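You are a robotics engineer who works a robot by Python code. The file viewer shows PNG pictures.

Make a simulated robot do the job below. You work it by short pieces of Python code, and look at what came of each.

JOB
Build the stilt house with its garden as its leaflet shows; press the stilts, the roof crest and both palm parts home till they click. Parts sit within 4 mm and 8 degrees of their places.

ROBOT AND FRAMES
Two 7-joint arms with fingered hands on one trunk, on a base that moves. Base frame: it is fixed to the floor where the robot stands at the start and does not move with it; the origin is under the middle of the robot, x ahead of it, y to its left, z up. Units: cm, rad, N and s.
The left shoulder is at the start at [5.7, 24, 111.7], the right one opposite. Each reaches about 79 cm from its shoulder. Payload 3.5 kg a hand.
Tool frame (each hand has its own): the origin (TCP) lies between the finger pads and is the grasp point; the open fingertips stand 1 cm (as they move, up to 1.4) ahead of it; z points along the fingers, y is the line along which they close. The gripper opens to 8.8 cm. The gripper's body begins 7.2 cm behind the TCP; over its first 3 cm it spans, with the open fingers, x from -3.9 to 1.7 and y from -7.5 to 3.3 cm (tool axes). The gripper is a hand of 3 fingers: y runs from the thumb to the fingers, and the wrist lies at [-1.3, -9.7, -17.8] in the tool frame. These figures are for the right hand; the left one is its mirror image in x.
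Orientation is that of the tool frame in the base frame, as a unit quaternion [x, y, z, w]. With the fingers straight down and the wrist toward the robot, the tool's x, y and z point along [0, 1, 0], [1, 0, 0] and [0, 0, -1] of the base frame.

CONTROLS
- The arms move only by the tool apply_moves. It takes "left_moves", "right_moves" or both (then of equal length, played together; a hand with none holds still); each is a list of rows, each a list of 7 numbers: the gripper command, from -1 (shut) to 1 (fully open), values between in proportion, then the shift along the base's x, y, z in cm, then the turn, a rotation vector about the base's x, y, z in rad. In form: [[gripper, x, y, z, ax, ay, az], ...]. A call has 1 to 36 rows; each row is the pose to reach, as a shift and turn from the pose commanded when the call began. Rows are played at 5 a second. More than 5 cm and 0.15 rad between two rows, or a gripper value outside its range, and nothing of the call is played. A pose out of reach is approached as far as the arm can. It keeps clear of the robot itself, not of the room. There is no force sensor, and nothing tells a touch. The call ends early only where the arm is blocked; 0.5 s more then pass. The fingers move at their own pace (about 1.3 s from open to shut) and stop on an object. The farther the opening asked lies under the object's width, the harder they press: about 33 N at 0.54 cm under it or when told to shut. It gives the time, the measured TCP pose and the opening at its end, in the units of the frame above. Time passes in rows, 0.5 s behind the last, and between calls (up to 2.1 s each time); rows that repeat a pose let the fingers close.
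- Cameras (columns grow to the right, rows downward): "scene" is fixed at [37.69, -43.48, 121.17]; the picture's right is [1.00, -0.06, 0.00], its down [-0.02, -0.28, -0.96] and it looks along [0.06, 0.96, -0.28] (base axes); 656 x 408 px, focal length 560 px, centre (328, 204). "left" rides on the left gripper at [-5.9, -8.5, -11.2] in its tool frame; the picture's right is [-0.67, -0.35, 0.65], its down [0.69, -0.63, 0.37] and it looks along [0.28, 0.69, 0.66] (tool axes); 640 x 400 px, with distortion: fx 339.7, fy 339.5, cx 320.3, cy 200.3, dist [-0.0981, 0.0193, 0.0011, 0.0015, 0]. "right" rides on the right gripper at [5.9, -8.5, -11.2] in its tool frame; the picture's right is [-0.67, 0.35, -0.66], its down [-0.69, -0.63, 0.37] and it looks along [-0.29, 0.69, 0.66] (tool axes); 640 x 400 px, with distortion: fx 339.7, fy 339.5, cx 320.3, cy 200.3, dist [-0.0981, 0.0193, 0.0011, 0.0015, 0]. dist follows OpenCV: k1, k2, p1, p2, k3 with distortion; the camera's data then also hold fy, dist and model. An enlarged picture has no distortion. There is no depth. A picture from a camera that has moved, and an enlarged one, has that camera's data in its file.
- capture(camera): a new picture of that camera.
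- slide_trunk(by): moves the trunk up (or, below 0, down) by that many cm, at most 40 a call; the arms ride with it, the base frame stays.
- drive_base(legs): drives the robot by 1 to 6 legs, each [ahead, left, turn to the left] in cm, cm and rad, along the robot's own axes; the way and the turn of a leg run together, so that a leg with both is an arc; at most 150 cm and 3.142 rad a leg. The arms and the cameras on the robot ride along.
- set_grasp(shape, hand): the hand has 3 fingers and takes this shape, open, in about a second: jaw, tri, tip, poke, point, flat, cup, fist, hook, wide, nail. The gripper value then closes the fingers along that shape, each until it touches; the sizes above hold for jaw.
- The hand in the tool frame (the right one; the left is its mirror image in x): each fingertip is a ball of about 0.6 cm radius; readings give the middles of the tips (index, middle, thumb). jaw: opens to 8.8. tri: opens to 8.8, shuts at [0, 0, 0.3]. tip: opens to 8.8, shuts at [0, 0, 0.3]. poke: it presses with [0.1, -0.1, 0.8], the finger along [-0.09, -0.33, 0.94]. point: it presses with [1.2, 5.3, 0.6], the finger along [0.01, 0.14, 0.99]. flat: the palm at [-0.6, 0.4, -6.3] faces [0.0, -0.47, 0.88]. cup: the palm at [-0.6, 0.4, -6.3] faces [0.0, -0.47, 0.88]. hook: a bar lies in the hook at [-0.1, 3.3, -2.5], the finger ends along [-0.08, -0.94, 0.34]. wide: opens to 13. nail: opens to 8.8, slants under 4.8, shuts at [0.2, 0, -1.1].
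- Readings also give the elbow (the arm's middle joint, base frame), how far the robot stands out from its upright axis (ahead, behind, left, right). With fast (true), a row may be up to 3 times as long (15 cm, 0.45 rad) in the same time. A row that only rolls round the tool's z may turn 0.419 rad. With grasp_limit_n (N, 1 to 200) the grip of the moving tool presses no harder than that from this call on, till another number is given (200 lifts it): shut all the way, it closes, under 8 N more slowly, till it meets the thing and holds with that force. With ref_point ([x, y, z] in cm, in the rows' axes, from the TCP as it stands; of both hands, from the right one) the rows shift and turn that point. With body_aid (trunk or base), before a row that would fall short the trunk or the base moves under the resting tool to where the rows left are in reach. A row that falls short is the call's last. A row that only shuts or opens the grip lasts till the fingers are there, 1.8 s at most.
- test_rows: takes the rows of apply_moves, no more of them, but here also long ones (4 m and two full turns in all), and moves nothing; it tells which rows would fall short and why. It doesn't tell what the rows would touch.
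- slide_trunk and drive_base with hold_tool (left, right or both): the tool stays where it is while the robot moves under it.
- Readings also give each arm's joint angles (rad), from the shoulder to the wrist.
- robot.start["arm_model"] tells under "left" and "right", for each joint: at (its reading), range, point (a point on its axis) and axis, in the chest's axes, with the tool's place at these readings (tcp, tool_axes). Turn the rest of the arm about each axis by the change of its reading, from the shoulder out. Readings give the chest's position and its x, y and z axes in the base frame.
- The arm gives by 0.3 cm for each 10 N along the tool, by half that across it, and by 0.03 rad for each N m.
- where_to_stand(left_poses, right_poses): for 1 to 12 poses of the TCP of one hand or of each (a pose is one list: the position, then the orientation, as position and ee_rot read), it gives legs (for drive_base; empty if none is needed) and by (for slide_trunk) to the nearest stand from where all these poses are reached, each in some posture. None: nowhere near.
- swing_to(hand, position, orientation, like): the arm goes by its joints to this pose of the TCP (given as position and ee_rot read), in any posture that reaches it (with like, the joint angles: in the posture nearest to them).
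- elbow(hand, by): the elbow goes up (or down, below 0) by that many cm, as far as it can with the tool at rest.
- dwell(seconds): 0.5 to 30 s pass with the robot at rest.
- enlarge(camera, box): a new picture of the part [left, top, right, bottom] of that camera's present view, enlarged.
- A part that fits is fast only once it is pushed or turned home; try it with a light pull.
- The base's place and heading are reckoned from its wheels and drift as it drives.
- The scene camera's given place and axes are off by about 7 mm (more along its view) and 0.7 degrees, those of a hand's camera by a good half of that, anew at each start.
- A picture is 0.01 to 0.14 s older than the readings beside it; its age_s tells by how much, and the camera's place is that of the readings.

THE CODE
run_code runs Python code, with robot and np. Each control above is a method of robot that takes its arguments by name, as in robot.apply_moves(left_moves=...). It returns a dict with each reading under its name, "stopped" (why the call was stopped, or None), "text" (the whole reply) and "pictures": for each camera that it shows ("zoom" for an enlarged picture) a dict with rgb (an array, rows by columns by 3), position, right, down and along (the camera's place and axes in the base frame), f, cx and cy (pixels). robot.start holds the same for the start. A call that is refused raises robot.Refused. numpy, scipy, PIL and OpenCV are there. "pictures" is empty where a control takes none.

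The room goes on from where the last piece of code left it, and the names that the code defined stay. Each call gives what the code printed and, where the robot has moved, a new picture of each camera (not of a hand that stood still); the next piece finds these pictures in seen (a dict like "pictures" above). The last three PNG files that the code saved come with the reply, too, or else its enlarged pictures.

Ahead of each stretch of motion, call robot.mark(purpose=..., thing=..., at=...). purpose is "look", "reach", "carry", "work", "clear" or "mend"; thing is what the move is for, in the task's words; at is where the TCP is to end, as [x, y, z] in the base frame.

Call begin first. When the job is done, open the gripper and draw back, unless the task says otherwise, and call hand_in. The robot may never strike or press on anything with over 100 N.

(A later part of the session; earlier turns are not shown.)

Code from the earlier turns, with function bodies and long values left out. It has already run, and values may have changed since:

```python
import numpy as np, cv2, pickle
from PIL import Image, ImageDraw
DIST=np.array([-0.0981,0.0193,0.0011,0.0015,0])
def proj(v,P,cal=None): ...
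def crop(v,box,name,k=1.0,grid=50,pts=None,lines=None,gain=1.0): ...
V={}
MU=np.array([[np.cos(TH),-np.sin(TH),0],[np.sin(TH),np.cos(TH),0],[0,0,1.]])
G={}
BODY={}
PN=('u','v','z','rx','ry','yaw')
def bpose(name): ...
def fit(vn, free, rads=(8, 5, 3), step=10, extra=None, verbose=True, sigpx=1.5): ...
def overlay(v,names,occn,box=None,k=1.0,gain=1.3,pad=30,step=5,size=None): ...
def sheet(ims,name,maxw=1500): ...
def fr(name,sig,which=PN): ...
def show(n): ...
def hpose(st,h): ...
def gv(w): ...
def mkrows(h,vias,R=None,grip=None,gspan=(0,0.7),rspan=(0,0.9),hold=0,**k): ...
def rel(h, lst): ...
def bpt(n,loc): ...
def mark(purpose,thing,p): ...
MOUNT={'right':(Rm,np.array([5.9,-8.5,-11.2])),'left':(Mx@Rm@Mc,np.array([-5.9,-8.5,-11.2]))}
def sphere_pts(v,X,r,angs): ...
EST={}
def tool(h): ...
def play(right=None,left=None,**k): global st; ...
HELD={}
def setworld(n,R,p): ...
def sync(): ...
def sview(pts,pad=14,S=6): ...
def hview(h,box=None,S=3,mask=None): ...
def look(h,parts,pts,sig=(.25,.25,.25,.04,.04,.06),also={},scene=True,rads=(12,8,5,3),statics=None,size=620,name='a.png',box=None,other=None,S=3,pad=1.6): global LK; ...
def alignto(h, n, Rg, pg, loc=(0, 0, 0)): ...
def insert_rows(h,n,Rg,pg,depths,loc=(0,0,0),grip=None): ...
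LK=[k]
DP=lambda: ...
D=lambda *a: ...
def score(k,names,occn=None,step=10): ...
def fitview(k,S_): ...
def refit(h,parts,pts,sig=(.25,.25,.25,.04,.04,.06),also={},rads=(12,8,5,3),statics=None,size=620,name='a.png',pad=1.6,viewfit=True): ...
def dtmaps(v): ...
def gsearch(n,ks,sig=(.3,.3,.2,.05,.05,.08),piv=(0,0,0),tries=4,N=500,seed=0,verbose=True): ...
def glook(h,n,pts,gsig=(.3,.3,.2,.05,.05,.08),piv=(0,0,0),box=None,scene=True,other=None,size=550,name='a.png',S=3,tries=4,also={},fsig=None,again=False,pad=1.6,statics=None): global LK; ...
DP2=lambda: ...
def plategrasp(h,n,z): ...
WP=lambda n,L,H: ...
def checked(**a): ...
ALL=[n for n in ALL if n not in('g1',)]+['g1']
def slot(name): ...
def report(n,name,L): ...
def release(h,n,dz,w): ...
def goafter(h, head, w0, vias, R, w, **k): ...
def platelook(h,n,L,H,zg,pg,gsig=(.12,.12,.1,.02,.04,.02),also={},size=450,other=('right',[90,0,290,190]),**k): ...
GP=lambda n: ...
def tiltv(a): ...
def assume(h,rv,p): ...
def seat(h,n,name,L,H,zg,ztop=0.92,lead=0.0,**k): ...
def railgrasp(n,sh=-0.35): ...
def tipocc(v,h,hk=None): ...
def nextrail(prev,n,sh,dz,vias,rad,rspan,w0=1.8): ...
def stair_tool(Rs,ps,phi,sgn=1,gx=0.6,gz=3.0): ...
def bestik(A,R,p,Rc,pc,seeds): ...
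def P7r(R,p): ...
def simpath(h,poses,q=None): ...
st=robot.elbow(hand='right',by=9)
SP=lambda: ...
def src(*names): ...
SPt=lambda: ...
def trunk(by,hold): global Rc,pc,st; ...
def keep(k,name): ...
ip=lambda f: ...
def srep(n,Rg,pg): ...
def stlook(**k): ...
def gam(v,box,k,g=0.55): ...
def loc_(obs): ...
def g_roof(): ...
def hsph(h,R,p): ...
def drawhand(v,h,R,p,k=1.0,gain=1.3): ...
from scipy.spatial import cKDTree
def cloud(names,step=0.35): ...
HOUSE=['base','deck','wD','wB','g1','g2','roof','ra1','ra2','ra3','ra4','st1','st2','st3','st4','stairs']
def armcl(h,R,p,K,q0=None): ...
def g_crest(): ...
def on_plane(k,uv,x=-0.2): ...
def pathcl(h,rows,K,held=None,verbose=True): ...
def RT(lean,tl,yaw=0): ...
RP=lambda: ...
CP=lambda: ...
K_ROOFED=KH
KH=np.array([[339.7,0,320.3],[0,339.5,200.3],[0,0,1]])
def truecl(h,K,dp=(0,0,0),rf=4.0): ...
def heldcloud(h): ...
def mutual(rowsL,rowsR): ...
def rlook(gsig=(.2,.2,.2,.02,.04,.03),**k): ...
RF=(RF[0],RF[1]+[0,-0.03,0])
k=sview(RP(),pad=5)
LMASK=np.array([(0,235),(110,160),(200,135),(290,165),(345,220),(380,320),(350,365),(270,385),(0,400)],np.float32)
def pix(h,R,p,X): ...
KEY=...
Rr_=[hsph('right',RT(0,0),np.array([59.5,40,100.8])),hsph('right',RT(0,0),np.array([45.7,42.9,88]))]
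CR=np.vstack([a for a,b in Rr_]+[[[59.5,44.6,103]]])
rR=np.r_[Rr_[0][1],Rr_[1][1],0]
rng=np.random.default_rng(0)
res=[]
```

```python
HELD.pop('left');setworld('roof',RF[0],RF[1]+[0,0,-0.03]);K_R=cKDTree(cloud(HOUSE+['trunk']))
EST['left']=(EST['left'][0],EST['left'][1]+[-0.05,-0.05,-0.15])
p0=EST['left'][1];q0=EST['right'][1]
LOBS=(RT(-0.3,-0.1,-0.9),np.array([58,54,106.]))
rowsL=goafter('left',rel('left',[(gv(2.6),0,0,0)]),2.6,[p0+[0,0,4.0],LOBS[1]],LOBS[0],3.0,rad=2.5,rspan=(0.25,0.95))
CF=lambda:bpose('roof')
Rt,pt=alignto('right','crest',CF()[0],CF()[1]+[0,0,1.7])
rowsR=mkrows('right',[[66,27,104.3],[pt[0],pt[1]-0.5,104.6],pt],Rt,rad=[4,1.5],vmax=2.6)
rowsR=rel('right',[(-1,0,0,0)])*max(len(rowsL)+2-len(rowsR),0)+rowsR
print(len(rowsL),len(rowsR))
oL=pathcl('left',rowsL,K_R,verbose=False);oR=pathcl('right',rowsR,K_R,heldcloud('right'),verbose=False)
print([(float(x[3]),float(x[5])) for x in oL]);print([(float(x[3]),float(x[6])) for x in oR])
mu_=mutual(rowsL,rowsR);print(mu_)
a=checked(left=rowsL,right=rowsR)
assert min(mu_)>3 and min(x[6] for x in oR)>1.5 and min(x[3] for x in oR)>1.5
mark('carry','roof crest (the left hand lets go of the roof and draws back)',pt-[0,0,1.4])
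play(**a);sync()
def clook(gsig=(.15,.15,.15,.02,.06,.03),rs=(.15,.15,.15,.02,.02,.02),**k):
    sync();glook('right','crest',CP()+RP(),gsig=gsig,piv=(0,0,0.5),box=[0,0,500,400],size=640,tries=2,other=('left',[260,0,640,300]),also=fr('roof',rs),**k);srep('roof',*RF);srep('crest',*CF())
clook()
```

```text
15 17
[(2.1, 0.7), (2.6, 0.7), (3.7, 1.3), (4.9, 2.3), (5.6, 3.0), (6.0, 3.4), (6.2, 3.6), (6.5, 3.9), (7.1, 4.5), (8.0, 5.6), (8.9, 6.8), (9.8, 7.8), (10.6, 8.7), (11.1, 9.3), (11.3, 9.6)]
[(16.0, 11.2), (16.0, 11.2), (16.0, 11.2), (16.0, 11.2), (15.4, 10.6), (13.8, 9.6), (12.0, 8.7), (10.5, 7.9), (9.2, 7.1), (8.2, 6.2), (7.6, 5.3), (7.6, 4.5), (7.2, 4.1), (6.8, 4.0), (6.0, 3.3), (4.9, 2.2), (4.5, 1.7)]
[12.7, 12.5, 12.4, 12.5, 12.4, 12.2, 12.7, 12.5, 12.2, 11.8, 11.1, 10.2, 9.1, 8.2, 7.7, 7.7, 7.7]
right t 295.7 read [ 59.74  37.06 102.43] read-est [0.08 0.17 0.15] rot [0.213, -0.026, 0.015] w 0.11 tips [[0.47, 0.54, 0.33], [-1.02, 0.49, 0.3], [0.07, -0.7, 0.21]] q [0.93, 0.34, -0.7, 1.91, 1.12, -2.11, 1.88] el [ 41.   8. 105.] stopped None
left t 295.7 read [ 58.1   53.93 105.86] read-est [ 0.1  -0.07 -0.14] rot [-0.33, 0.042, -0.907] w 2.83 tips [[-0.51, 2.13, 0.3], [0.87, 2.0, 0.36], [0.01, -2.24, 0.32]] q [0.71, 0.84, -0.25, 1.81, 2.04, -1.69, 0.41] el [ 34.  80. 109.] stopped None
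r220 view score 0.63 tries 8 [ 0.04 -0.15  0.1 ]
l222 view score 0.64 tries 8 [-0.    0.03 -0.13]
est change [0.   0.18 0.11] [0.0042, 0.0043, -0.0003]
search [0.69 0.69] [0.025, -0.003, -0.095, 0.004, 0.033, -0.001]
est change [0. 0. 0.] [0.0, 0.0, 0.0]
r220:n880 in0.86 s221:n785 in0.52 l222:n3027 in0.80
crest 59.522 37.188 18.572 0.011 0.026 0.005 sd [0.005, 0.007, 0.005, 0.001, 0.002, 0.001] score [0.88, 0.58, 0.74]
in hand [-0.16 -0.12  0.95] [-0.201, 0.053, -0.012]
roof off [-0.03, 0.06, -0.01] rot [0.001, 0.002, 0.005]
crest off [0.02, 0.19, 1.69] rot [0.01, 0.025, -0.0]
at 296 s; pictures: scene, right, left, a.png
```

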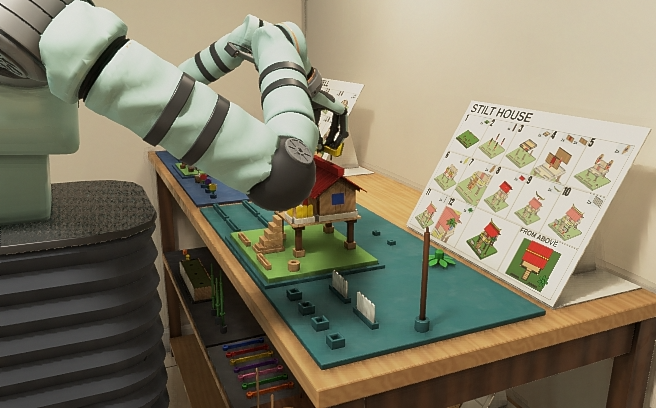

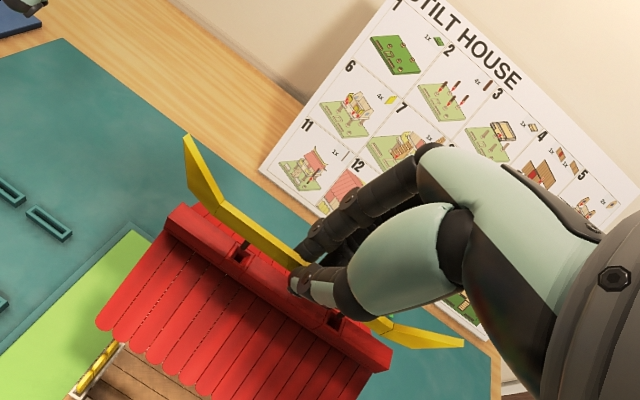

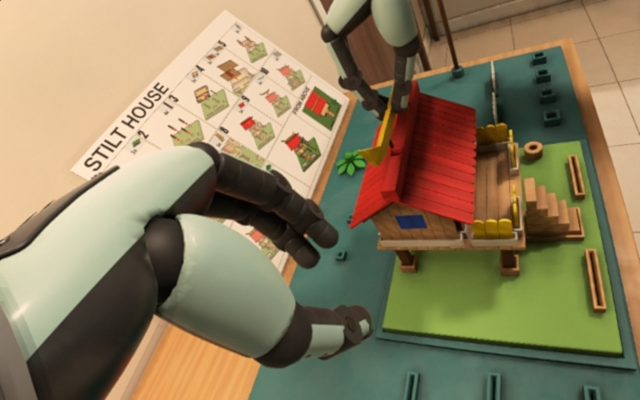

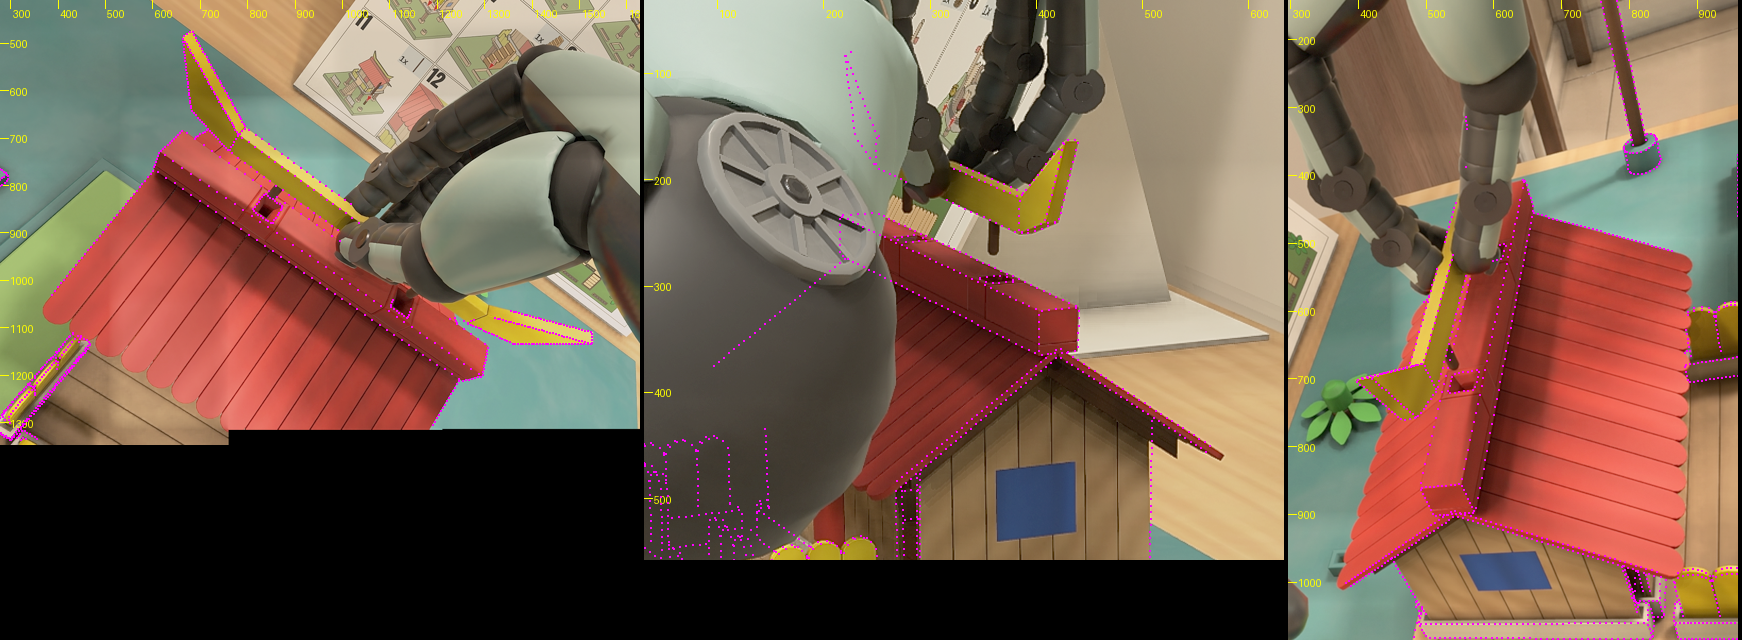

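```python
play(right=insert_rows('right','crest',*CF(),[1.55,1.3,1.05,0.85,0.7]))
clook(gsig=(.1,.1,.12,.02,.05,.02),rs=(.04,.04,.03,.005,.01,.005))
```

```text
right t 297.7 read [ 59.78  36.66 101.4 ] read-est [ 0.2 -0.3  0. ] rot [0.209, -0.053, 0.016] w 0.11 tips [[0.47, 0.54, 0.33], [-1.02, 0.49, 0.3], [0.07, -0.7, 0.21]] q [0.9, 0.35, -0.72, 1.93, 1.05, -2.06, 1.86] el [ 40.   8. 105.] stopped None
r223 view score 0.7 tries 1 [-0.33 -0.08  0.03]
l225 view score 0.64 tries 8 [ 0.04  0.09 -0.04]
est change [ 0.04 -0.06 -0.01] [0.0046, 0.0001, -0.0023]
search [0.75 0.75] [-0.015, -0.011, 0.012, -0.002, 0.004, 0.001]
est change [0. 0. 0.] [0.0, 0.0, 0.0]
r223:n791 in0.87 s224:n782 in0.49 l225:n2956 in0.80
crest 59.515 36.945 17.608 0.008 0.001 0.006 sd [0.005, 0.007, 0.006, 0.001, 0.002, 0.001] score [0.9, 0.59, 0.76]
in hand [-0.16 -0.14  0.91] [-0.198, 0.053, -0.01]
roof off [-0.04, 0.05, 0.02] rot [0.004, 0.002, 0.006]
crest off [0.02, -0.05, 0.7] rot [0.003, 0.001, -0.001]
at 298 s; pictures: scene, right, a.png
```

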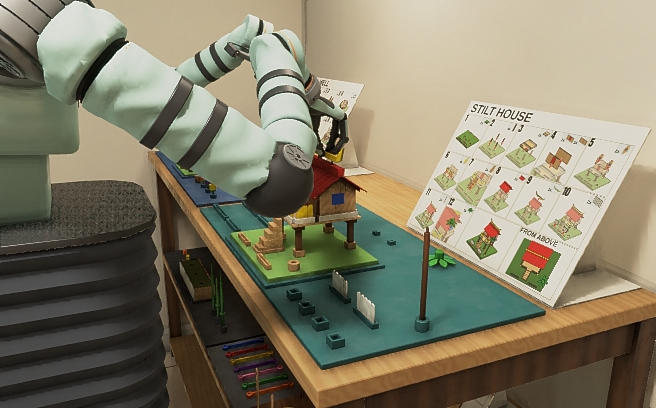

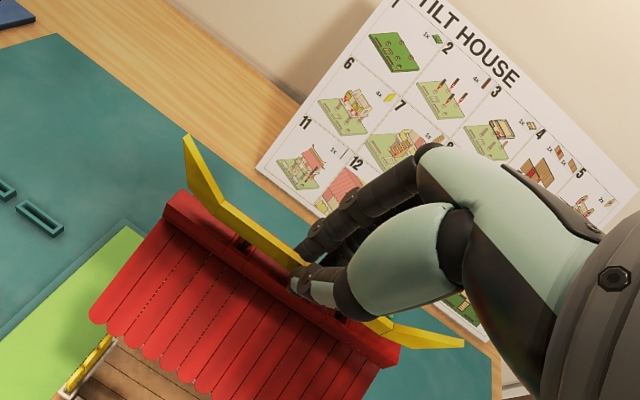

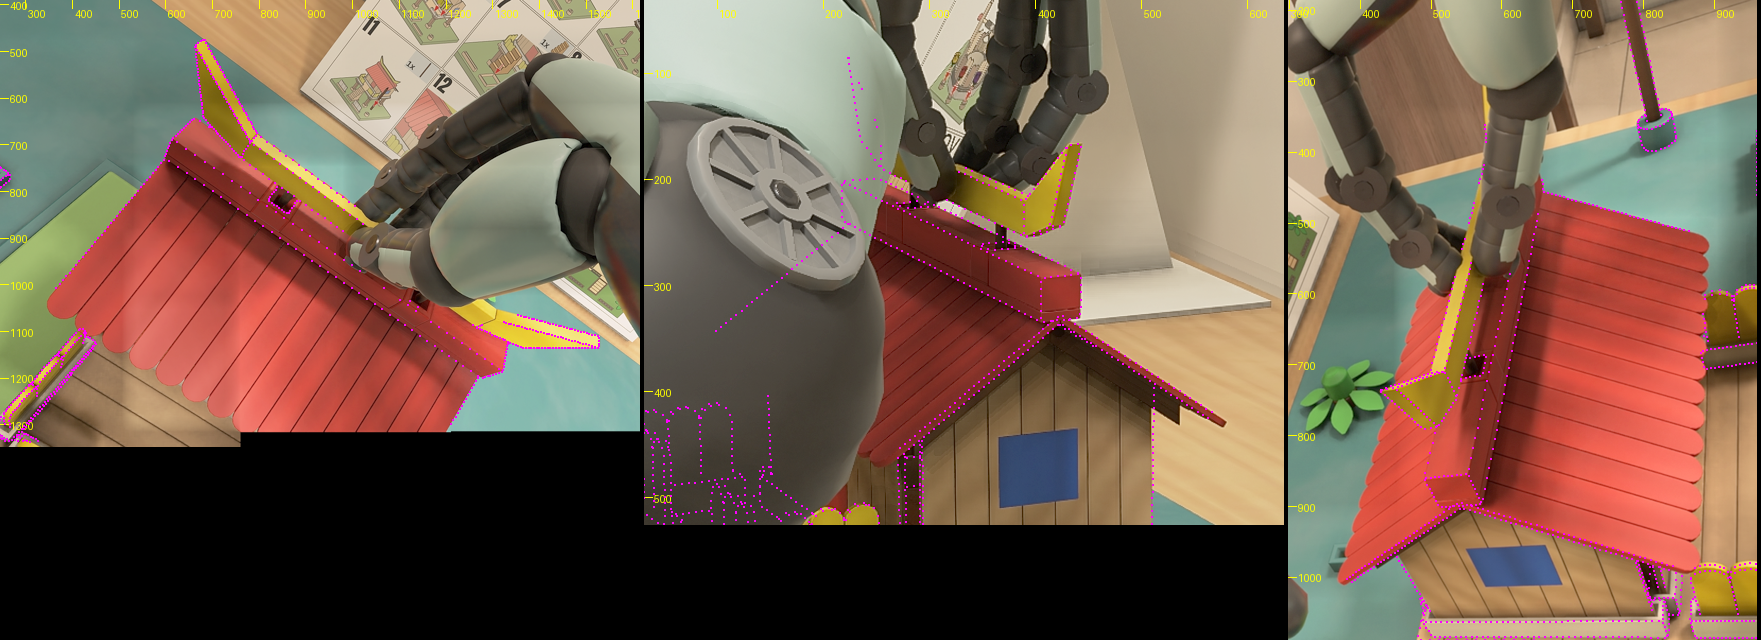

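```python
play(right=insert_rows('right','crest',*CF(),[0.55,0.4,0.25,0.15]))
clook(gsig=(.1,.1,.12,.02,.05,.02),rs=(.04,.04,.03,.005,.01,.005))
Rt,pt=EST['right'];Rq,pq=bpose('crest')
print('tips in crest frame',[(Rq.T@(Rt@np.array(t)+pt-pq)).round(2).tolist() for t in st['right_fingertips']])
```

```text
right t 298.8 read [ 59.65  36.76 100.94] read-est [ 0.06 -0.19  0.09] rot [0.2, -0.049, 0.017] w 0.13 tips [[0.47, 0.54, 0.33], [-0.95, 0.48, 0.38], [0.07, -0.7, 0.21]] q [0.9, 0.35, -0.73, 1.92, 1.05, -2.06, 1.86] el [ 40.   8. 105.] stopped None
r226 view score 0.66 tries 8 [-0.18  0.02  0.06]
l228 view score 0.66 tries 8 [ 0.04  0.07 -0.05]
est change [-0.04 -0.03  0.04] [-0.006, 0.0041, -0.0013]
search [0.74 0.74] [0.034, 0.01, -0.0, 0.002, -0.003, -0.001]
est change [0. 0. 0.] [0.0, 0.0, 0.0]
r226:n793 in0.85 s227:n768 in0.45 l228:n2944 in0.80
crest 59.477 36.984 17.113 0.003 -0.001 0.005 sd [0.005, 0.007, 0.006, 0.001, 0.002, 0.001] score [0.89, 0.59, 0.79]
in hand [-0.13 -0.11  0.9 ] [-0.194, 0.047, -0.009]
roof off [-0.05, 0.04, 0.03] rot [0.005, 0.001, 0.007]
crest off [-0.01, -0.01, 0.2] rot [-0.003, -0.001, -0.003]
tips in crest frame [[0.62, 0.48, 0.7], [0.58, -0.9, 0.38], [-0.62, 0.06, 0.68]]
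at 299 s; pictures: scene, right, a.png
```

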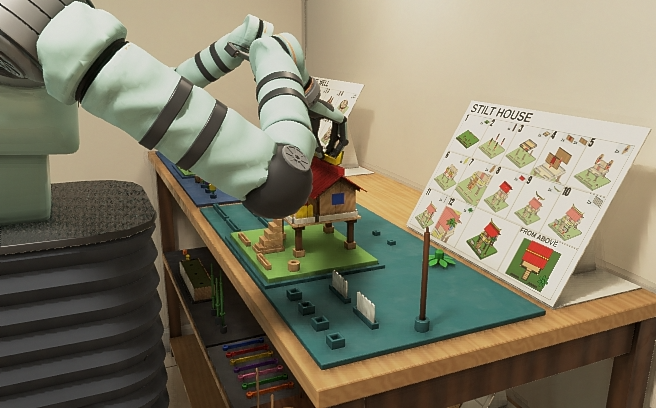

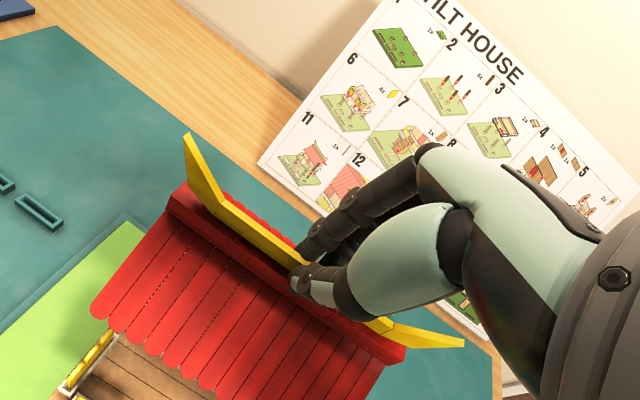

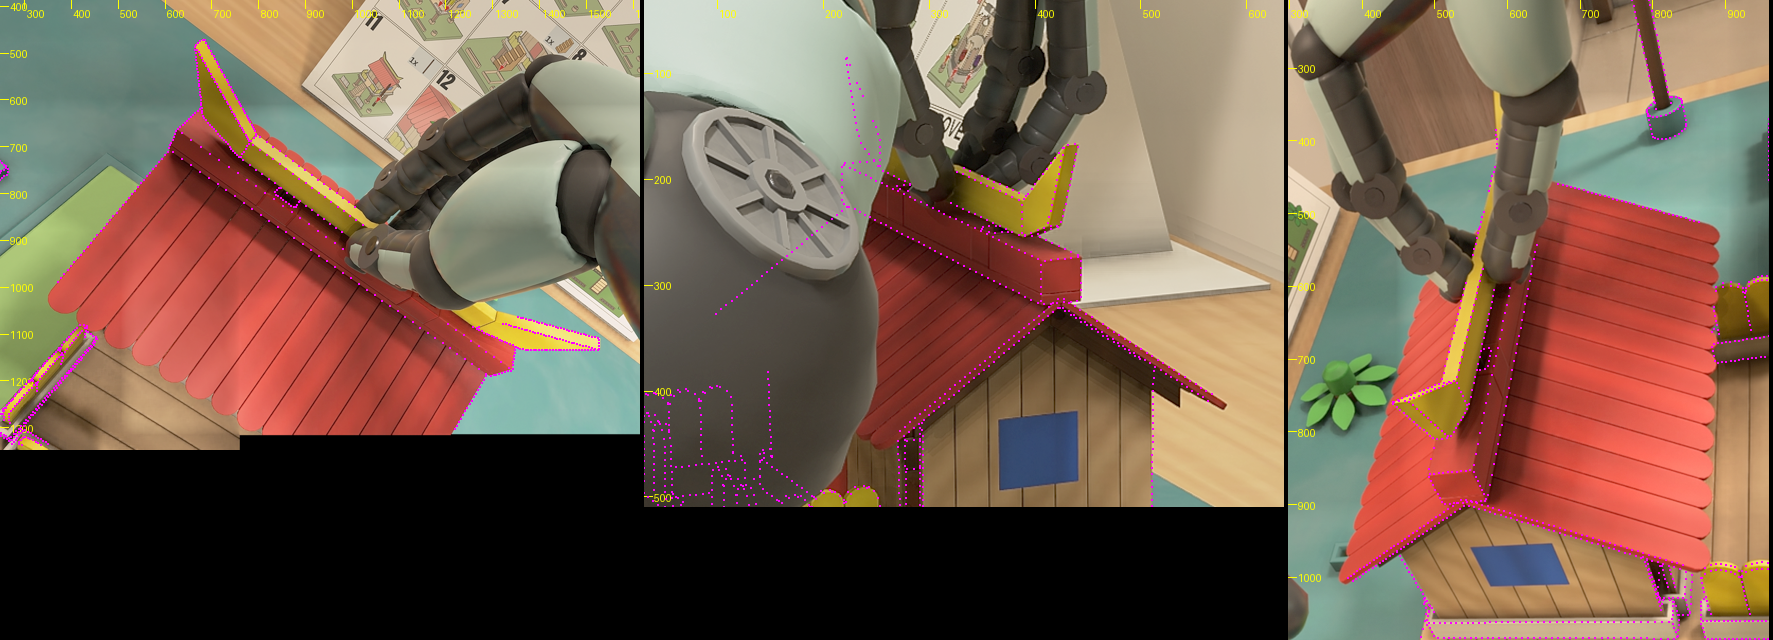

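```python
HELD.pop('right');setworld('crest',*CF())
RPR=RT(-0.02,-0.047,G['roof.'+PN[5]])
gP=lambda y:bpt('roof',[0.10,y,0.94])
R0,p0=tool('right')
rows=goafter('right',rel('right',[(gv(1.5),0,0,0)]),1.5,[gP(-2.8)],RPR,1.4,vmax=1.2,rspan=(0,1))
mark('work','roof crest, press over the right peg',gP(-2.8))
play(**checked(right=rows))
def plook(sig=(.08,.08,.1,.01,.05,.01),rs=(.05,.05,.05,.01,.02,.01),**k):
    look('right',['crest'],CP()+RP(),sig=sig,box=[0,0,500,400],size=640,other=('left',[260,0,640,300]),also=fr('roof',rs),**k);srep('roof',*RF);srep('crest',*CF())
    Rt,pt=EST['right'];Rq,pq=bpose('crest');print('TCP',(Rq.T@(pt-pq)).round(2),'tips',[(Rq.T@(Rt@np.array(t)+pt-pq)).round(2).tolist() for t in st['right_fingertips']])
plook()
```

```text
right t 301.0 read [ 59.83  33.96 100.76] read-est [ 0.21 -0.22  0.06] rot [-0.012, -0.052, 0.007] w 1.39 tips [[0.48, 1.34, 0.37], [-0.87, 1.29, 0.26], [-0.08, -1.31, 0.15]] q [0.94, 0.34, -0.76, 1.9, 1.14, -2.31, 1.91] el [ 41.   8. 106.] stopped None
r229 view score 0.56 tries 8 [-0.33 -0.09  0.03]
l231 view score 0.63 tries 8 [ 0.03  0.07 -0.05]
est change [-0.03 -0.02 -0.09] [0.0028, -0.0107, -0.0003]
r229:n806 in0.82 s230:n748 in0.49 l231:n3064 in0.80
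crest 59.484 36.933 17.072 -0.001 0.005 0.001 sd [0.004, 0.006, 0.005, 0.001, 0.002, 0.001] score [0.91, 0.58, 0.87]
roof off [-0.04, -0.02, -0.02] rot [0.0, 0.001, 0.004]
crest off [-0.01, 0.0, 0.2] rot [-0.001, 0.005, -0.003]
TCP [ 0.12 -2.81  0.79] tips [[1.48, -2.32, 0.49], [1.43, -3.67, 0.62], [-1.18, -2.9, 0.56]]
at 301 s; pictures: scene, right, a.png
```

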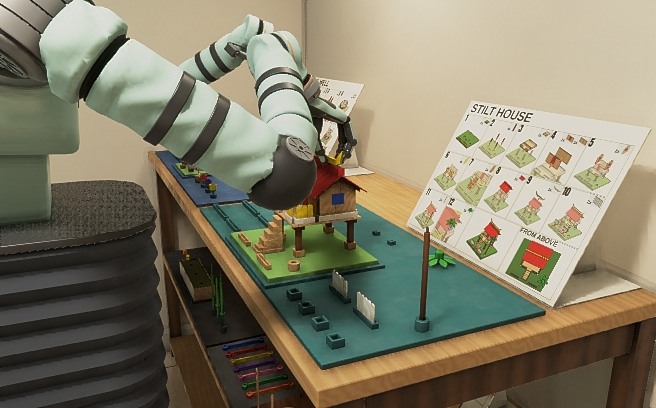

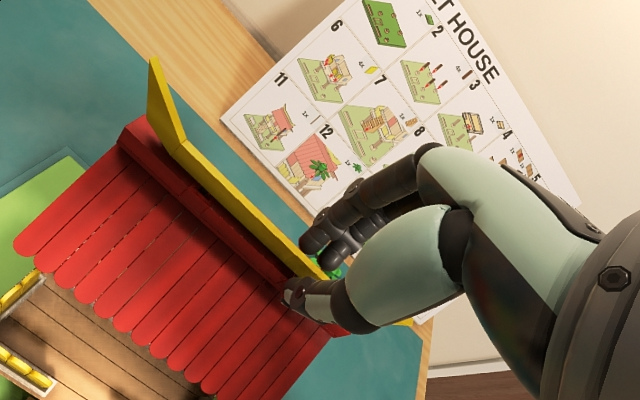

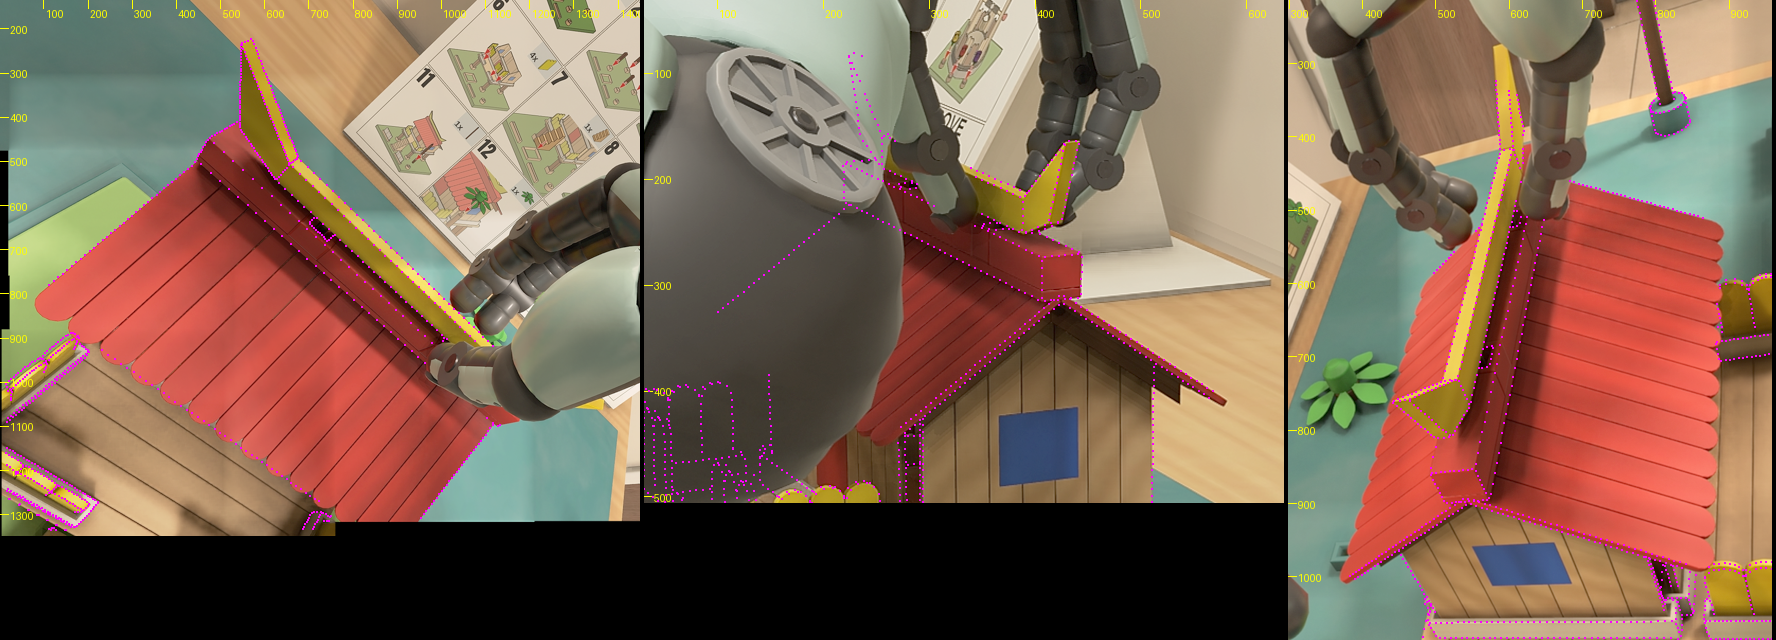

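```python
play(right=rel('right',[(gv(1.0),0,0,0.08),(-1,0,0,0.08)]),grasp_limit_n=26)
plook(name='b.png')
E0=tool('right')
play(right=rel('right',[(-1,0,0,-0.15),(-1,0,0,-0.35),(-1,0,0,-0.55),(-1,0,0,-0.65)]))
EC=tool('right');EST['right']=(EC[0],EC[1]+[0,0,0.25])
plook(sig=(.08,.08,.2,.03,.05,.01));print('deflection',EST['right'][1]-EC[1]);EST['right']=EC
```

```text
right t 302.5 read [ 59.82  33.96 100.77] read-est [ 0.2  -0.15 -0.03] rot [-0.012, -0.052, 0.007] w 0.01 tips [[0.5, 0.45, 0.29], [-1.19, 0.39, 0.27], [-0.01, -0.55, 0.21]] q [0.94, 0.34, -0.76, 1.9, 1.14, -2.31, 1.91] el [ 41.   8. 106.] stopped None
r232 view score 0.49 tries 8 [-0.3  -0.07 -0.03]
l234 view score 0.59 tries 8 [0.14 0.16 0.09]
est change [-0.09  0.09 -0.17] [-0.0032, 0.0011, 0.0066]
r232:n840 in0.69 s233:n770 in0.48 l234:n3010 in0.80
crest 59.558 36.892 17.163 0.000 0.033 -0.009 sd [0.005, 0.007, 0.006, 0.001, 0.003, 0.001] score [0.89, 0.54, 0.8]
roof off [-0.03, -0.09, 0.02] rot [0.0, 0.005, -0.006]
crest off [0.05, 0.03, 0.25] rot [-0.001, 0.03, -0.004]
TCP [ 0.03 -2.78  0.71] tips [[0.5, -2.27, 0.45], [0.47, -3.96, 0.49], [-0.5, -2.8, 0.46]]
right t 303.5 read [ 59.63  33.96 100.54] read-est [ 0.03 -0.14  0.46] rot [-0.012, -0.057, 0.004] w 0.01 tips [[0.5, 0.45, 0.29], [-1.03, 0.33, 0.19], [-0.01, -0.55, 0.21]] q [0.94, 0.34, -0.76, 1.9, 1.13, -2.3, 1.9] el [ 41.   8. 105.] stopped None
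r235 view score 0.54 tries 8 [-0.05  0.12  0.16]
l237 view score 0.62 tries 8 [ 0.   -0.09 -0.06]
est change [ 0.17 -0.14  0.12] [-0.0019, -0.0153, -0.0045]
r235:n768 in0.77 s236:n745 in0.44 l237:n2987 in0.79
crest 59.572 36.901 17.058 -0.004 0.004 -0.010 sd [0.005, 0.007, 0.006, 0.001, 0.002, 0.001] score [0.92, 0.52, 0.81]
roof off [0.05, -0.01, -0.09] rot [-0.001, 0.001, -0.004]
crest off [-0.01, -0.03, 0.26] rot [-0.004, 0.005, -0.007]
TCP [ 0.14 -2.89  0.62] tips [[0.61, -2.39, 0.36], [0.5, -3.92, 0.47], [-0.39, -2.91, 0.37]]
deflection [ 0.1  -0.1   0.47]
at 304 s; pictures: scene, right, b.png, a.png
```

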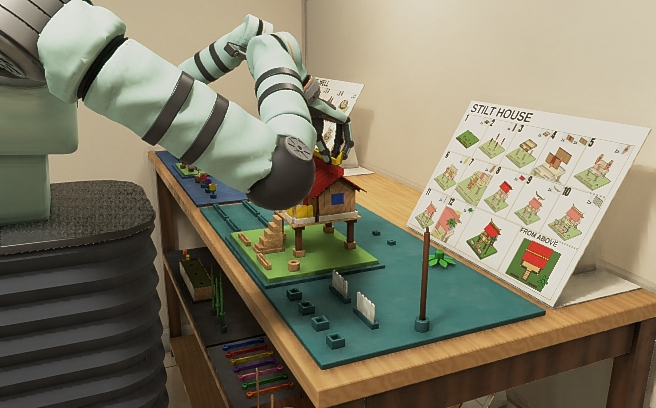

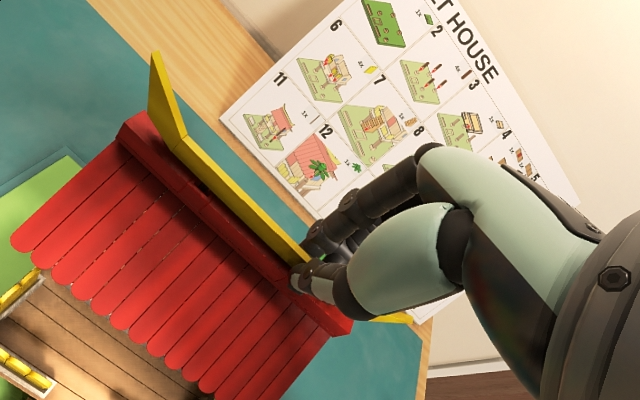

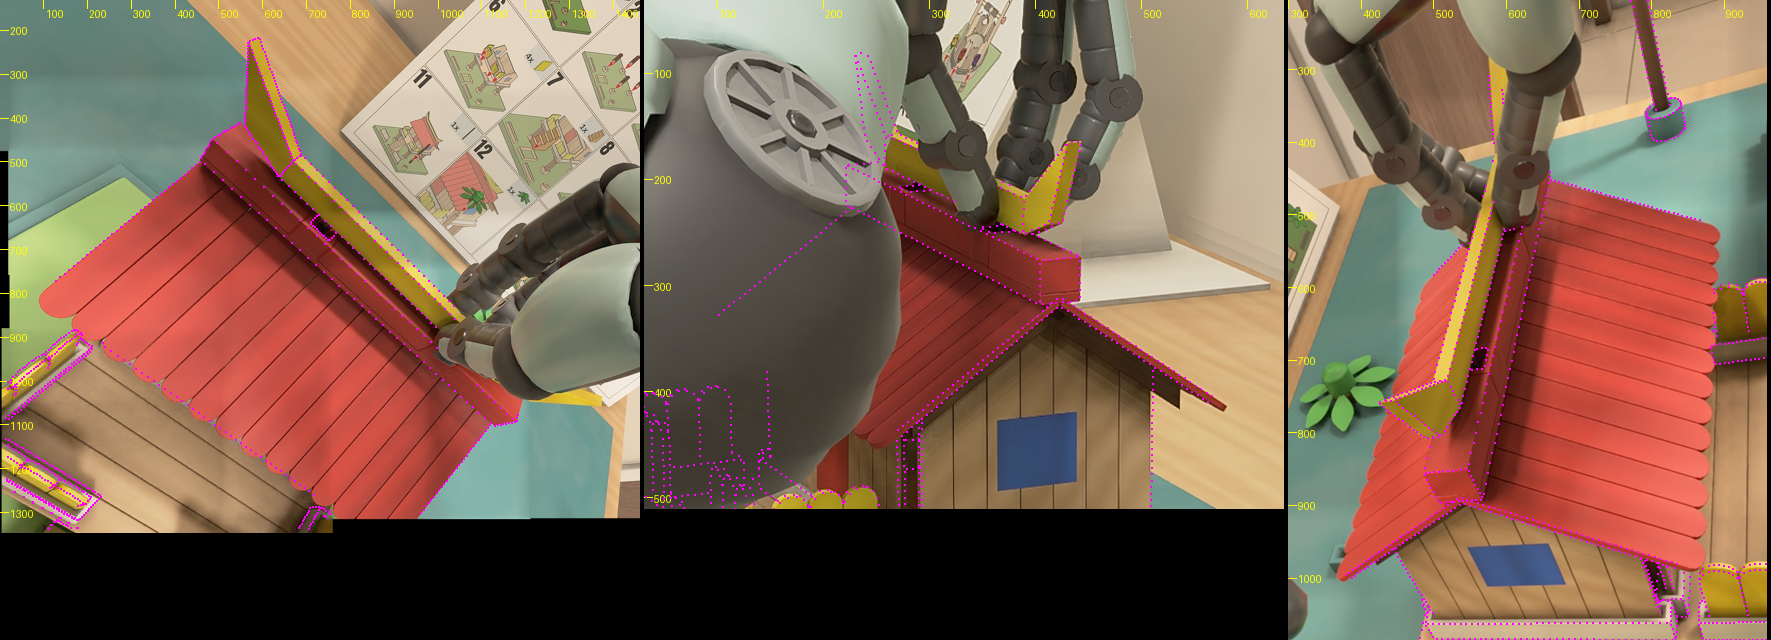

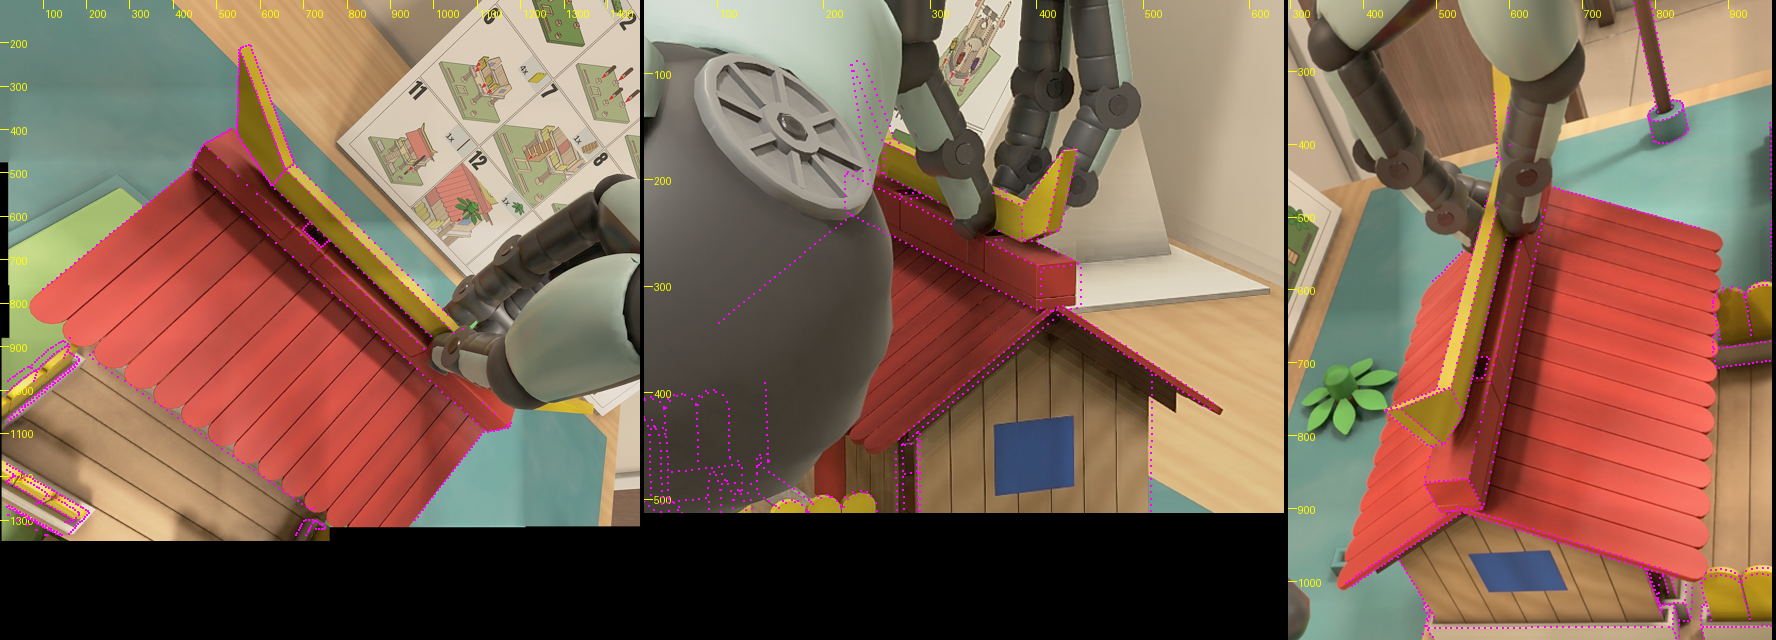

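```python
print(LK,{n:BODY[n]['parent'] for n in ('deck','g1','g2','roof','crest','ra1','wD','st1','stairs')})
BAK=dict(G)
def armmask(k,h='right',rad=(5.2,5.6,4.6)):
    v=V[k];s_=v.st;el=np.array(s_[h+'_elbow']);R,p=hpose(s_,h);wr=p+R@np.array([-1.3 if h=='right' else 1.3,-9.7,-17.8])
    m=np.zeros(v.img.shape[:2],np.uint8)
    for t in np.linspace(0,1,12):
        P=sphere_pts(v,el+(wr-el)*t,rad[0]+(rad[2]-rad[0])*min(t*2,1),np.linspace(0,2*np.pi,30));cv2.fillConvexPoly(m,P.round().astype(np.int32),1)
    v.mask=(m>0)|getattr(v,'mask',False)
def hfit(parts=('crest','roof','g2','g1'),rads=(8,5,3),size=640):
    for k in LK:
        if k[0]=='s': armmask(k)
    free={**fr('crest',(.1,.1,.15,.02,.05,.02)),**fr('roof',(.1,.1,.1,.02,.02,.02)),**fr('deck',(.1,.1,.05,.01,.01,.01)),**fr('g2',(.05,.03,.03,.01,.02,.01)),**fr('g1',(.05,.03,.03,.01,.02,.01))}
    for k in LK:
        if k[0]!='s': free.update({f'view:{k}:{i}':(None,0.004 if i<3 else 0.1) for i in range(6)})
    names=[n for n in ALL]
    fit({k:(names,names) for k in LK},free,rads=rads,step=7)
    print(show('deck'),show('g2'));srep('roof',*RF);srep('crest',*CF())
    ims=[]
    for k in LK:
        uv=proj(V[k],np.array(CP()+RP())@MU.T);ims.append(overlay(V[k],names,names,box=[*(uv.min(0)-20).clip(0,None),*np.minimum(uv.max(0)+20,V[k].img.shape[1::-1])],size=size,step=7))
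    sheet(ims,'a.png',1950)
print(show('deck'),show('g2'));hfit()
def gap(name='b.png'):
    k=sview([bpt('roof',[x,y,z]) for x in(-1,1) for y in(-7,3) for z in(-1.3,1.3)],pad=4)
    uv=proj(V[k],np.array([bpt('roof',[x,y,z]) for x in(-1,1) for y in(-7,3) for z in(-1.3,1.3)])@MU.T)
    a=crop(V[k],[*(uv.min(0)),*(uv.max(0))],None,4,grid=50,gain=1.5)
    k=hview('right',[130,110,320,300],S=6);b=crop(V[k],[0,0,*V[k].img.shape[1::-1]],None,0.7,grid=100,gain=1.5)
    sheet([a,b],name,1990)
gap()
```

```text
['r235', 's236', 'l237'] {'deck': 'kit', 'g1': 'kit', 'g2': 'kit', 'roof': 'kit', 'crest': 'kit', 'ra1': 'kit', 'wD': 'kit', 'st1': 'kit', 'stairs': 'kit'}
deck 57.367 36.925 7.680 0.001 -0.001 0.000 g2 59.536 31.305 7.626 -0.009 -0.001 -1.560
r235:n768 in0.75 s236:n349 in0.81 l237:n2974 in0.80
deck 57.363 36.952 7.731 0.005 0.000 -0.001 g2 59.505 31.311 7.626 -0.011 -0.016 -1.557
roof off [0.03, -0.01, -0.07] rot [0.001, 0.001, -0.004]
crest off [0.01, -0.02, 0.24] rot [-0.003, 0.0, -0.005]
at 304 s; pictures: a.png, b.png
```

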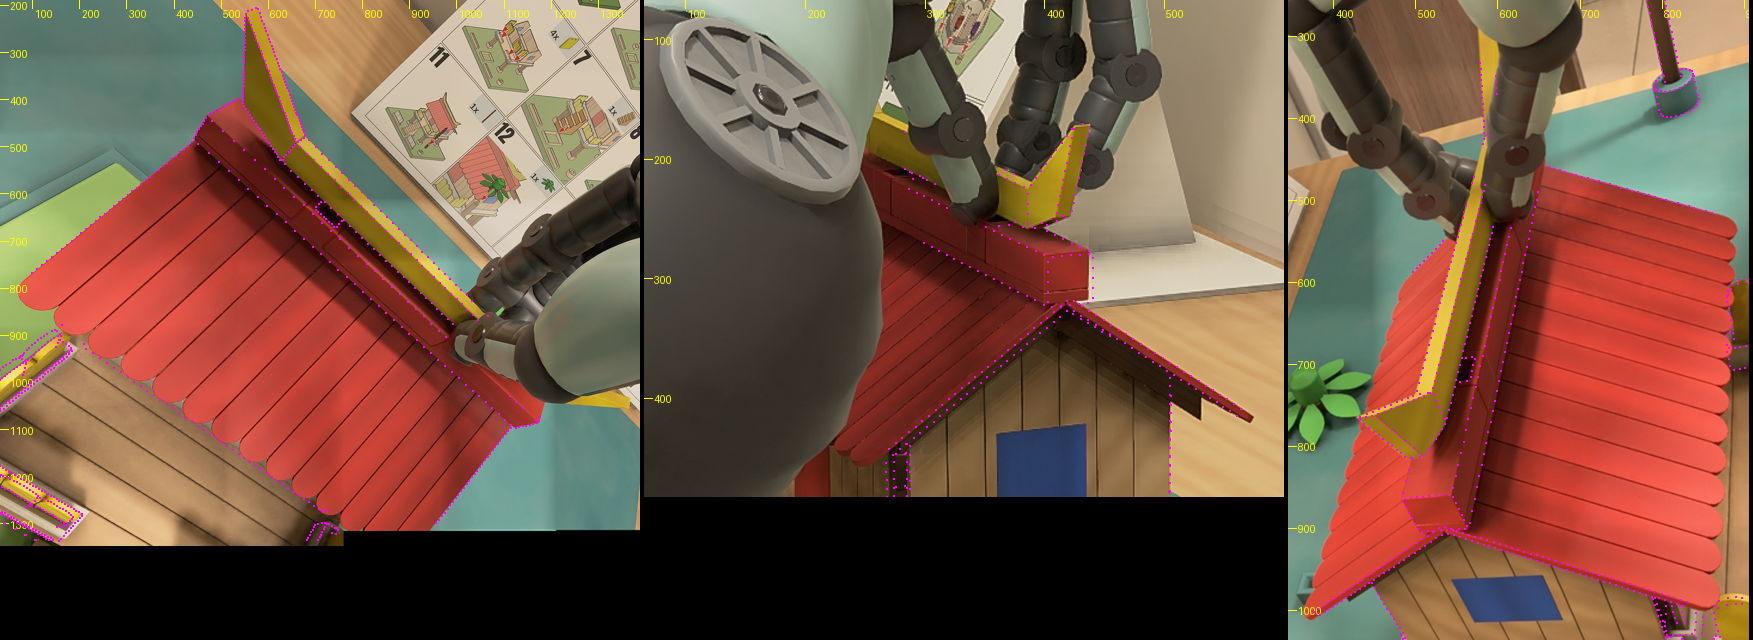

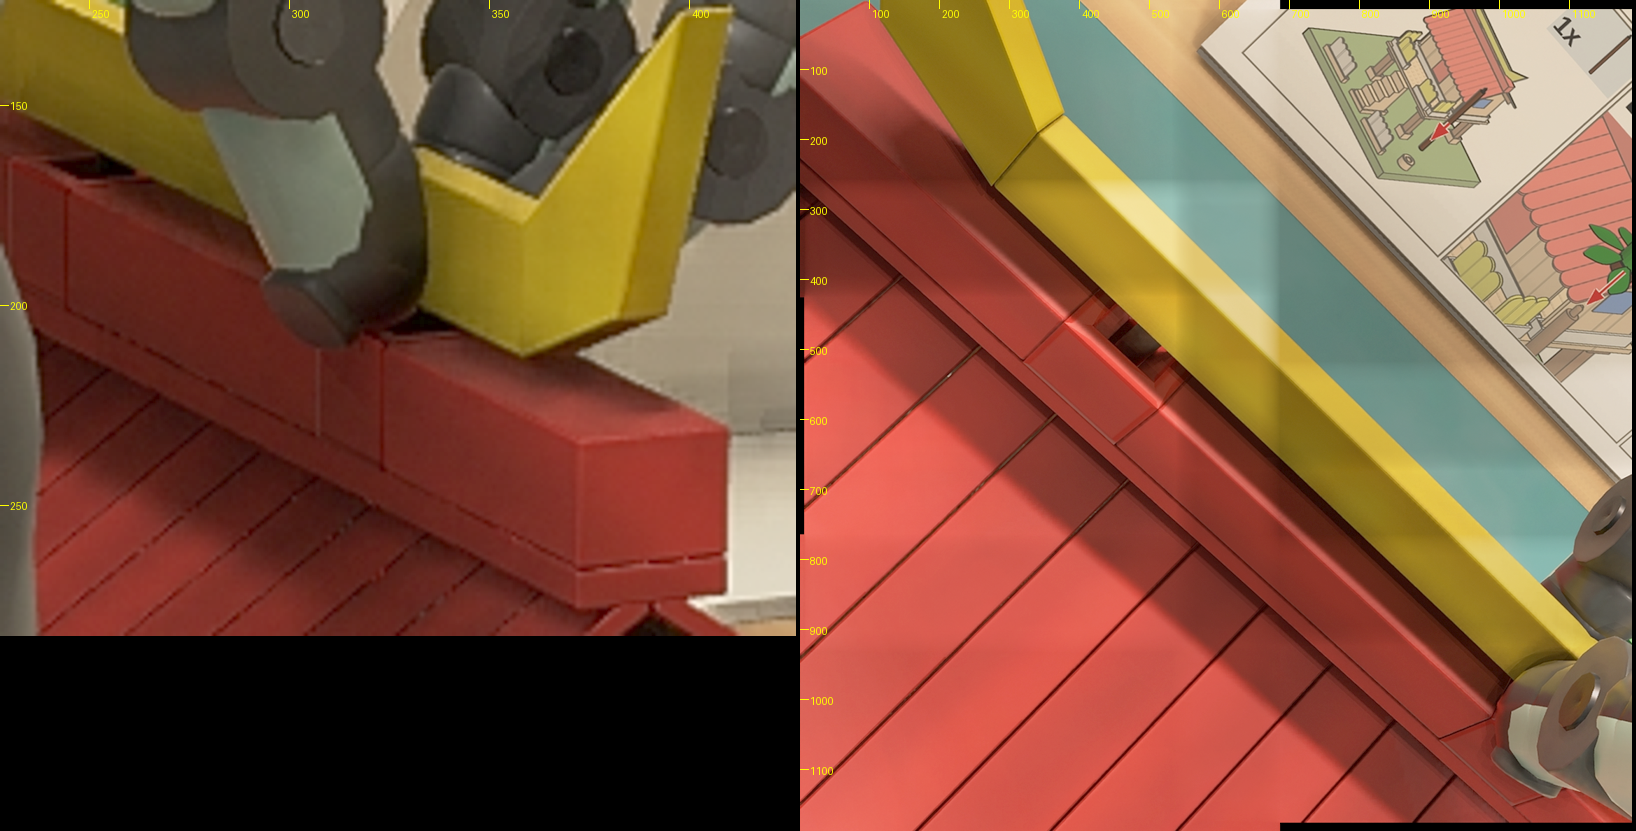

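```python
k=hview('right',[290,135,350,200],S=6);a=crop(V[k],[0,0,*V[k].img.shape[1::-1]],None,2.5,grid=100,gain=1.0)
k=sview([[80,36,84],[86,20,92]],pad=1);b=crop(V[k],[0,0,*V[k].img.shape[1::-1]],None,1.3,grid=100,gain=1.0)
sheet([a,b],'a.png',1990)
la=Image.open('leaf_a.png');la.save('b.png')
Image.open('leaf_b.png').crop((200,1080,500,1300)).resize((1500,1100),Image.BICUBIC).save('c.png')
```

```text
at 304 s; pictures: a.png, b.png, c.png
```

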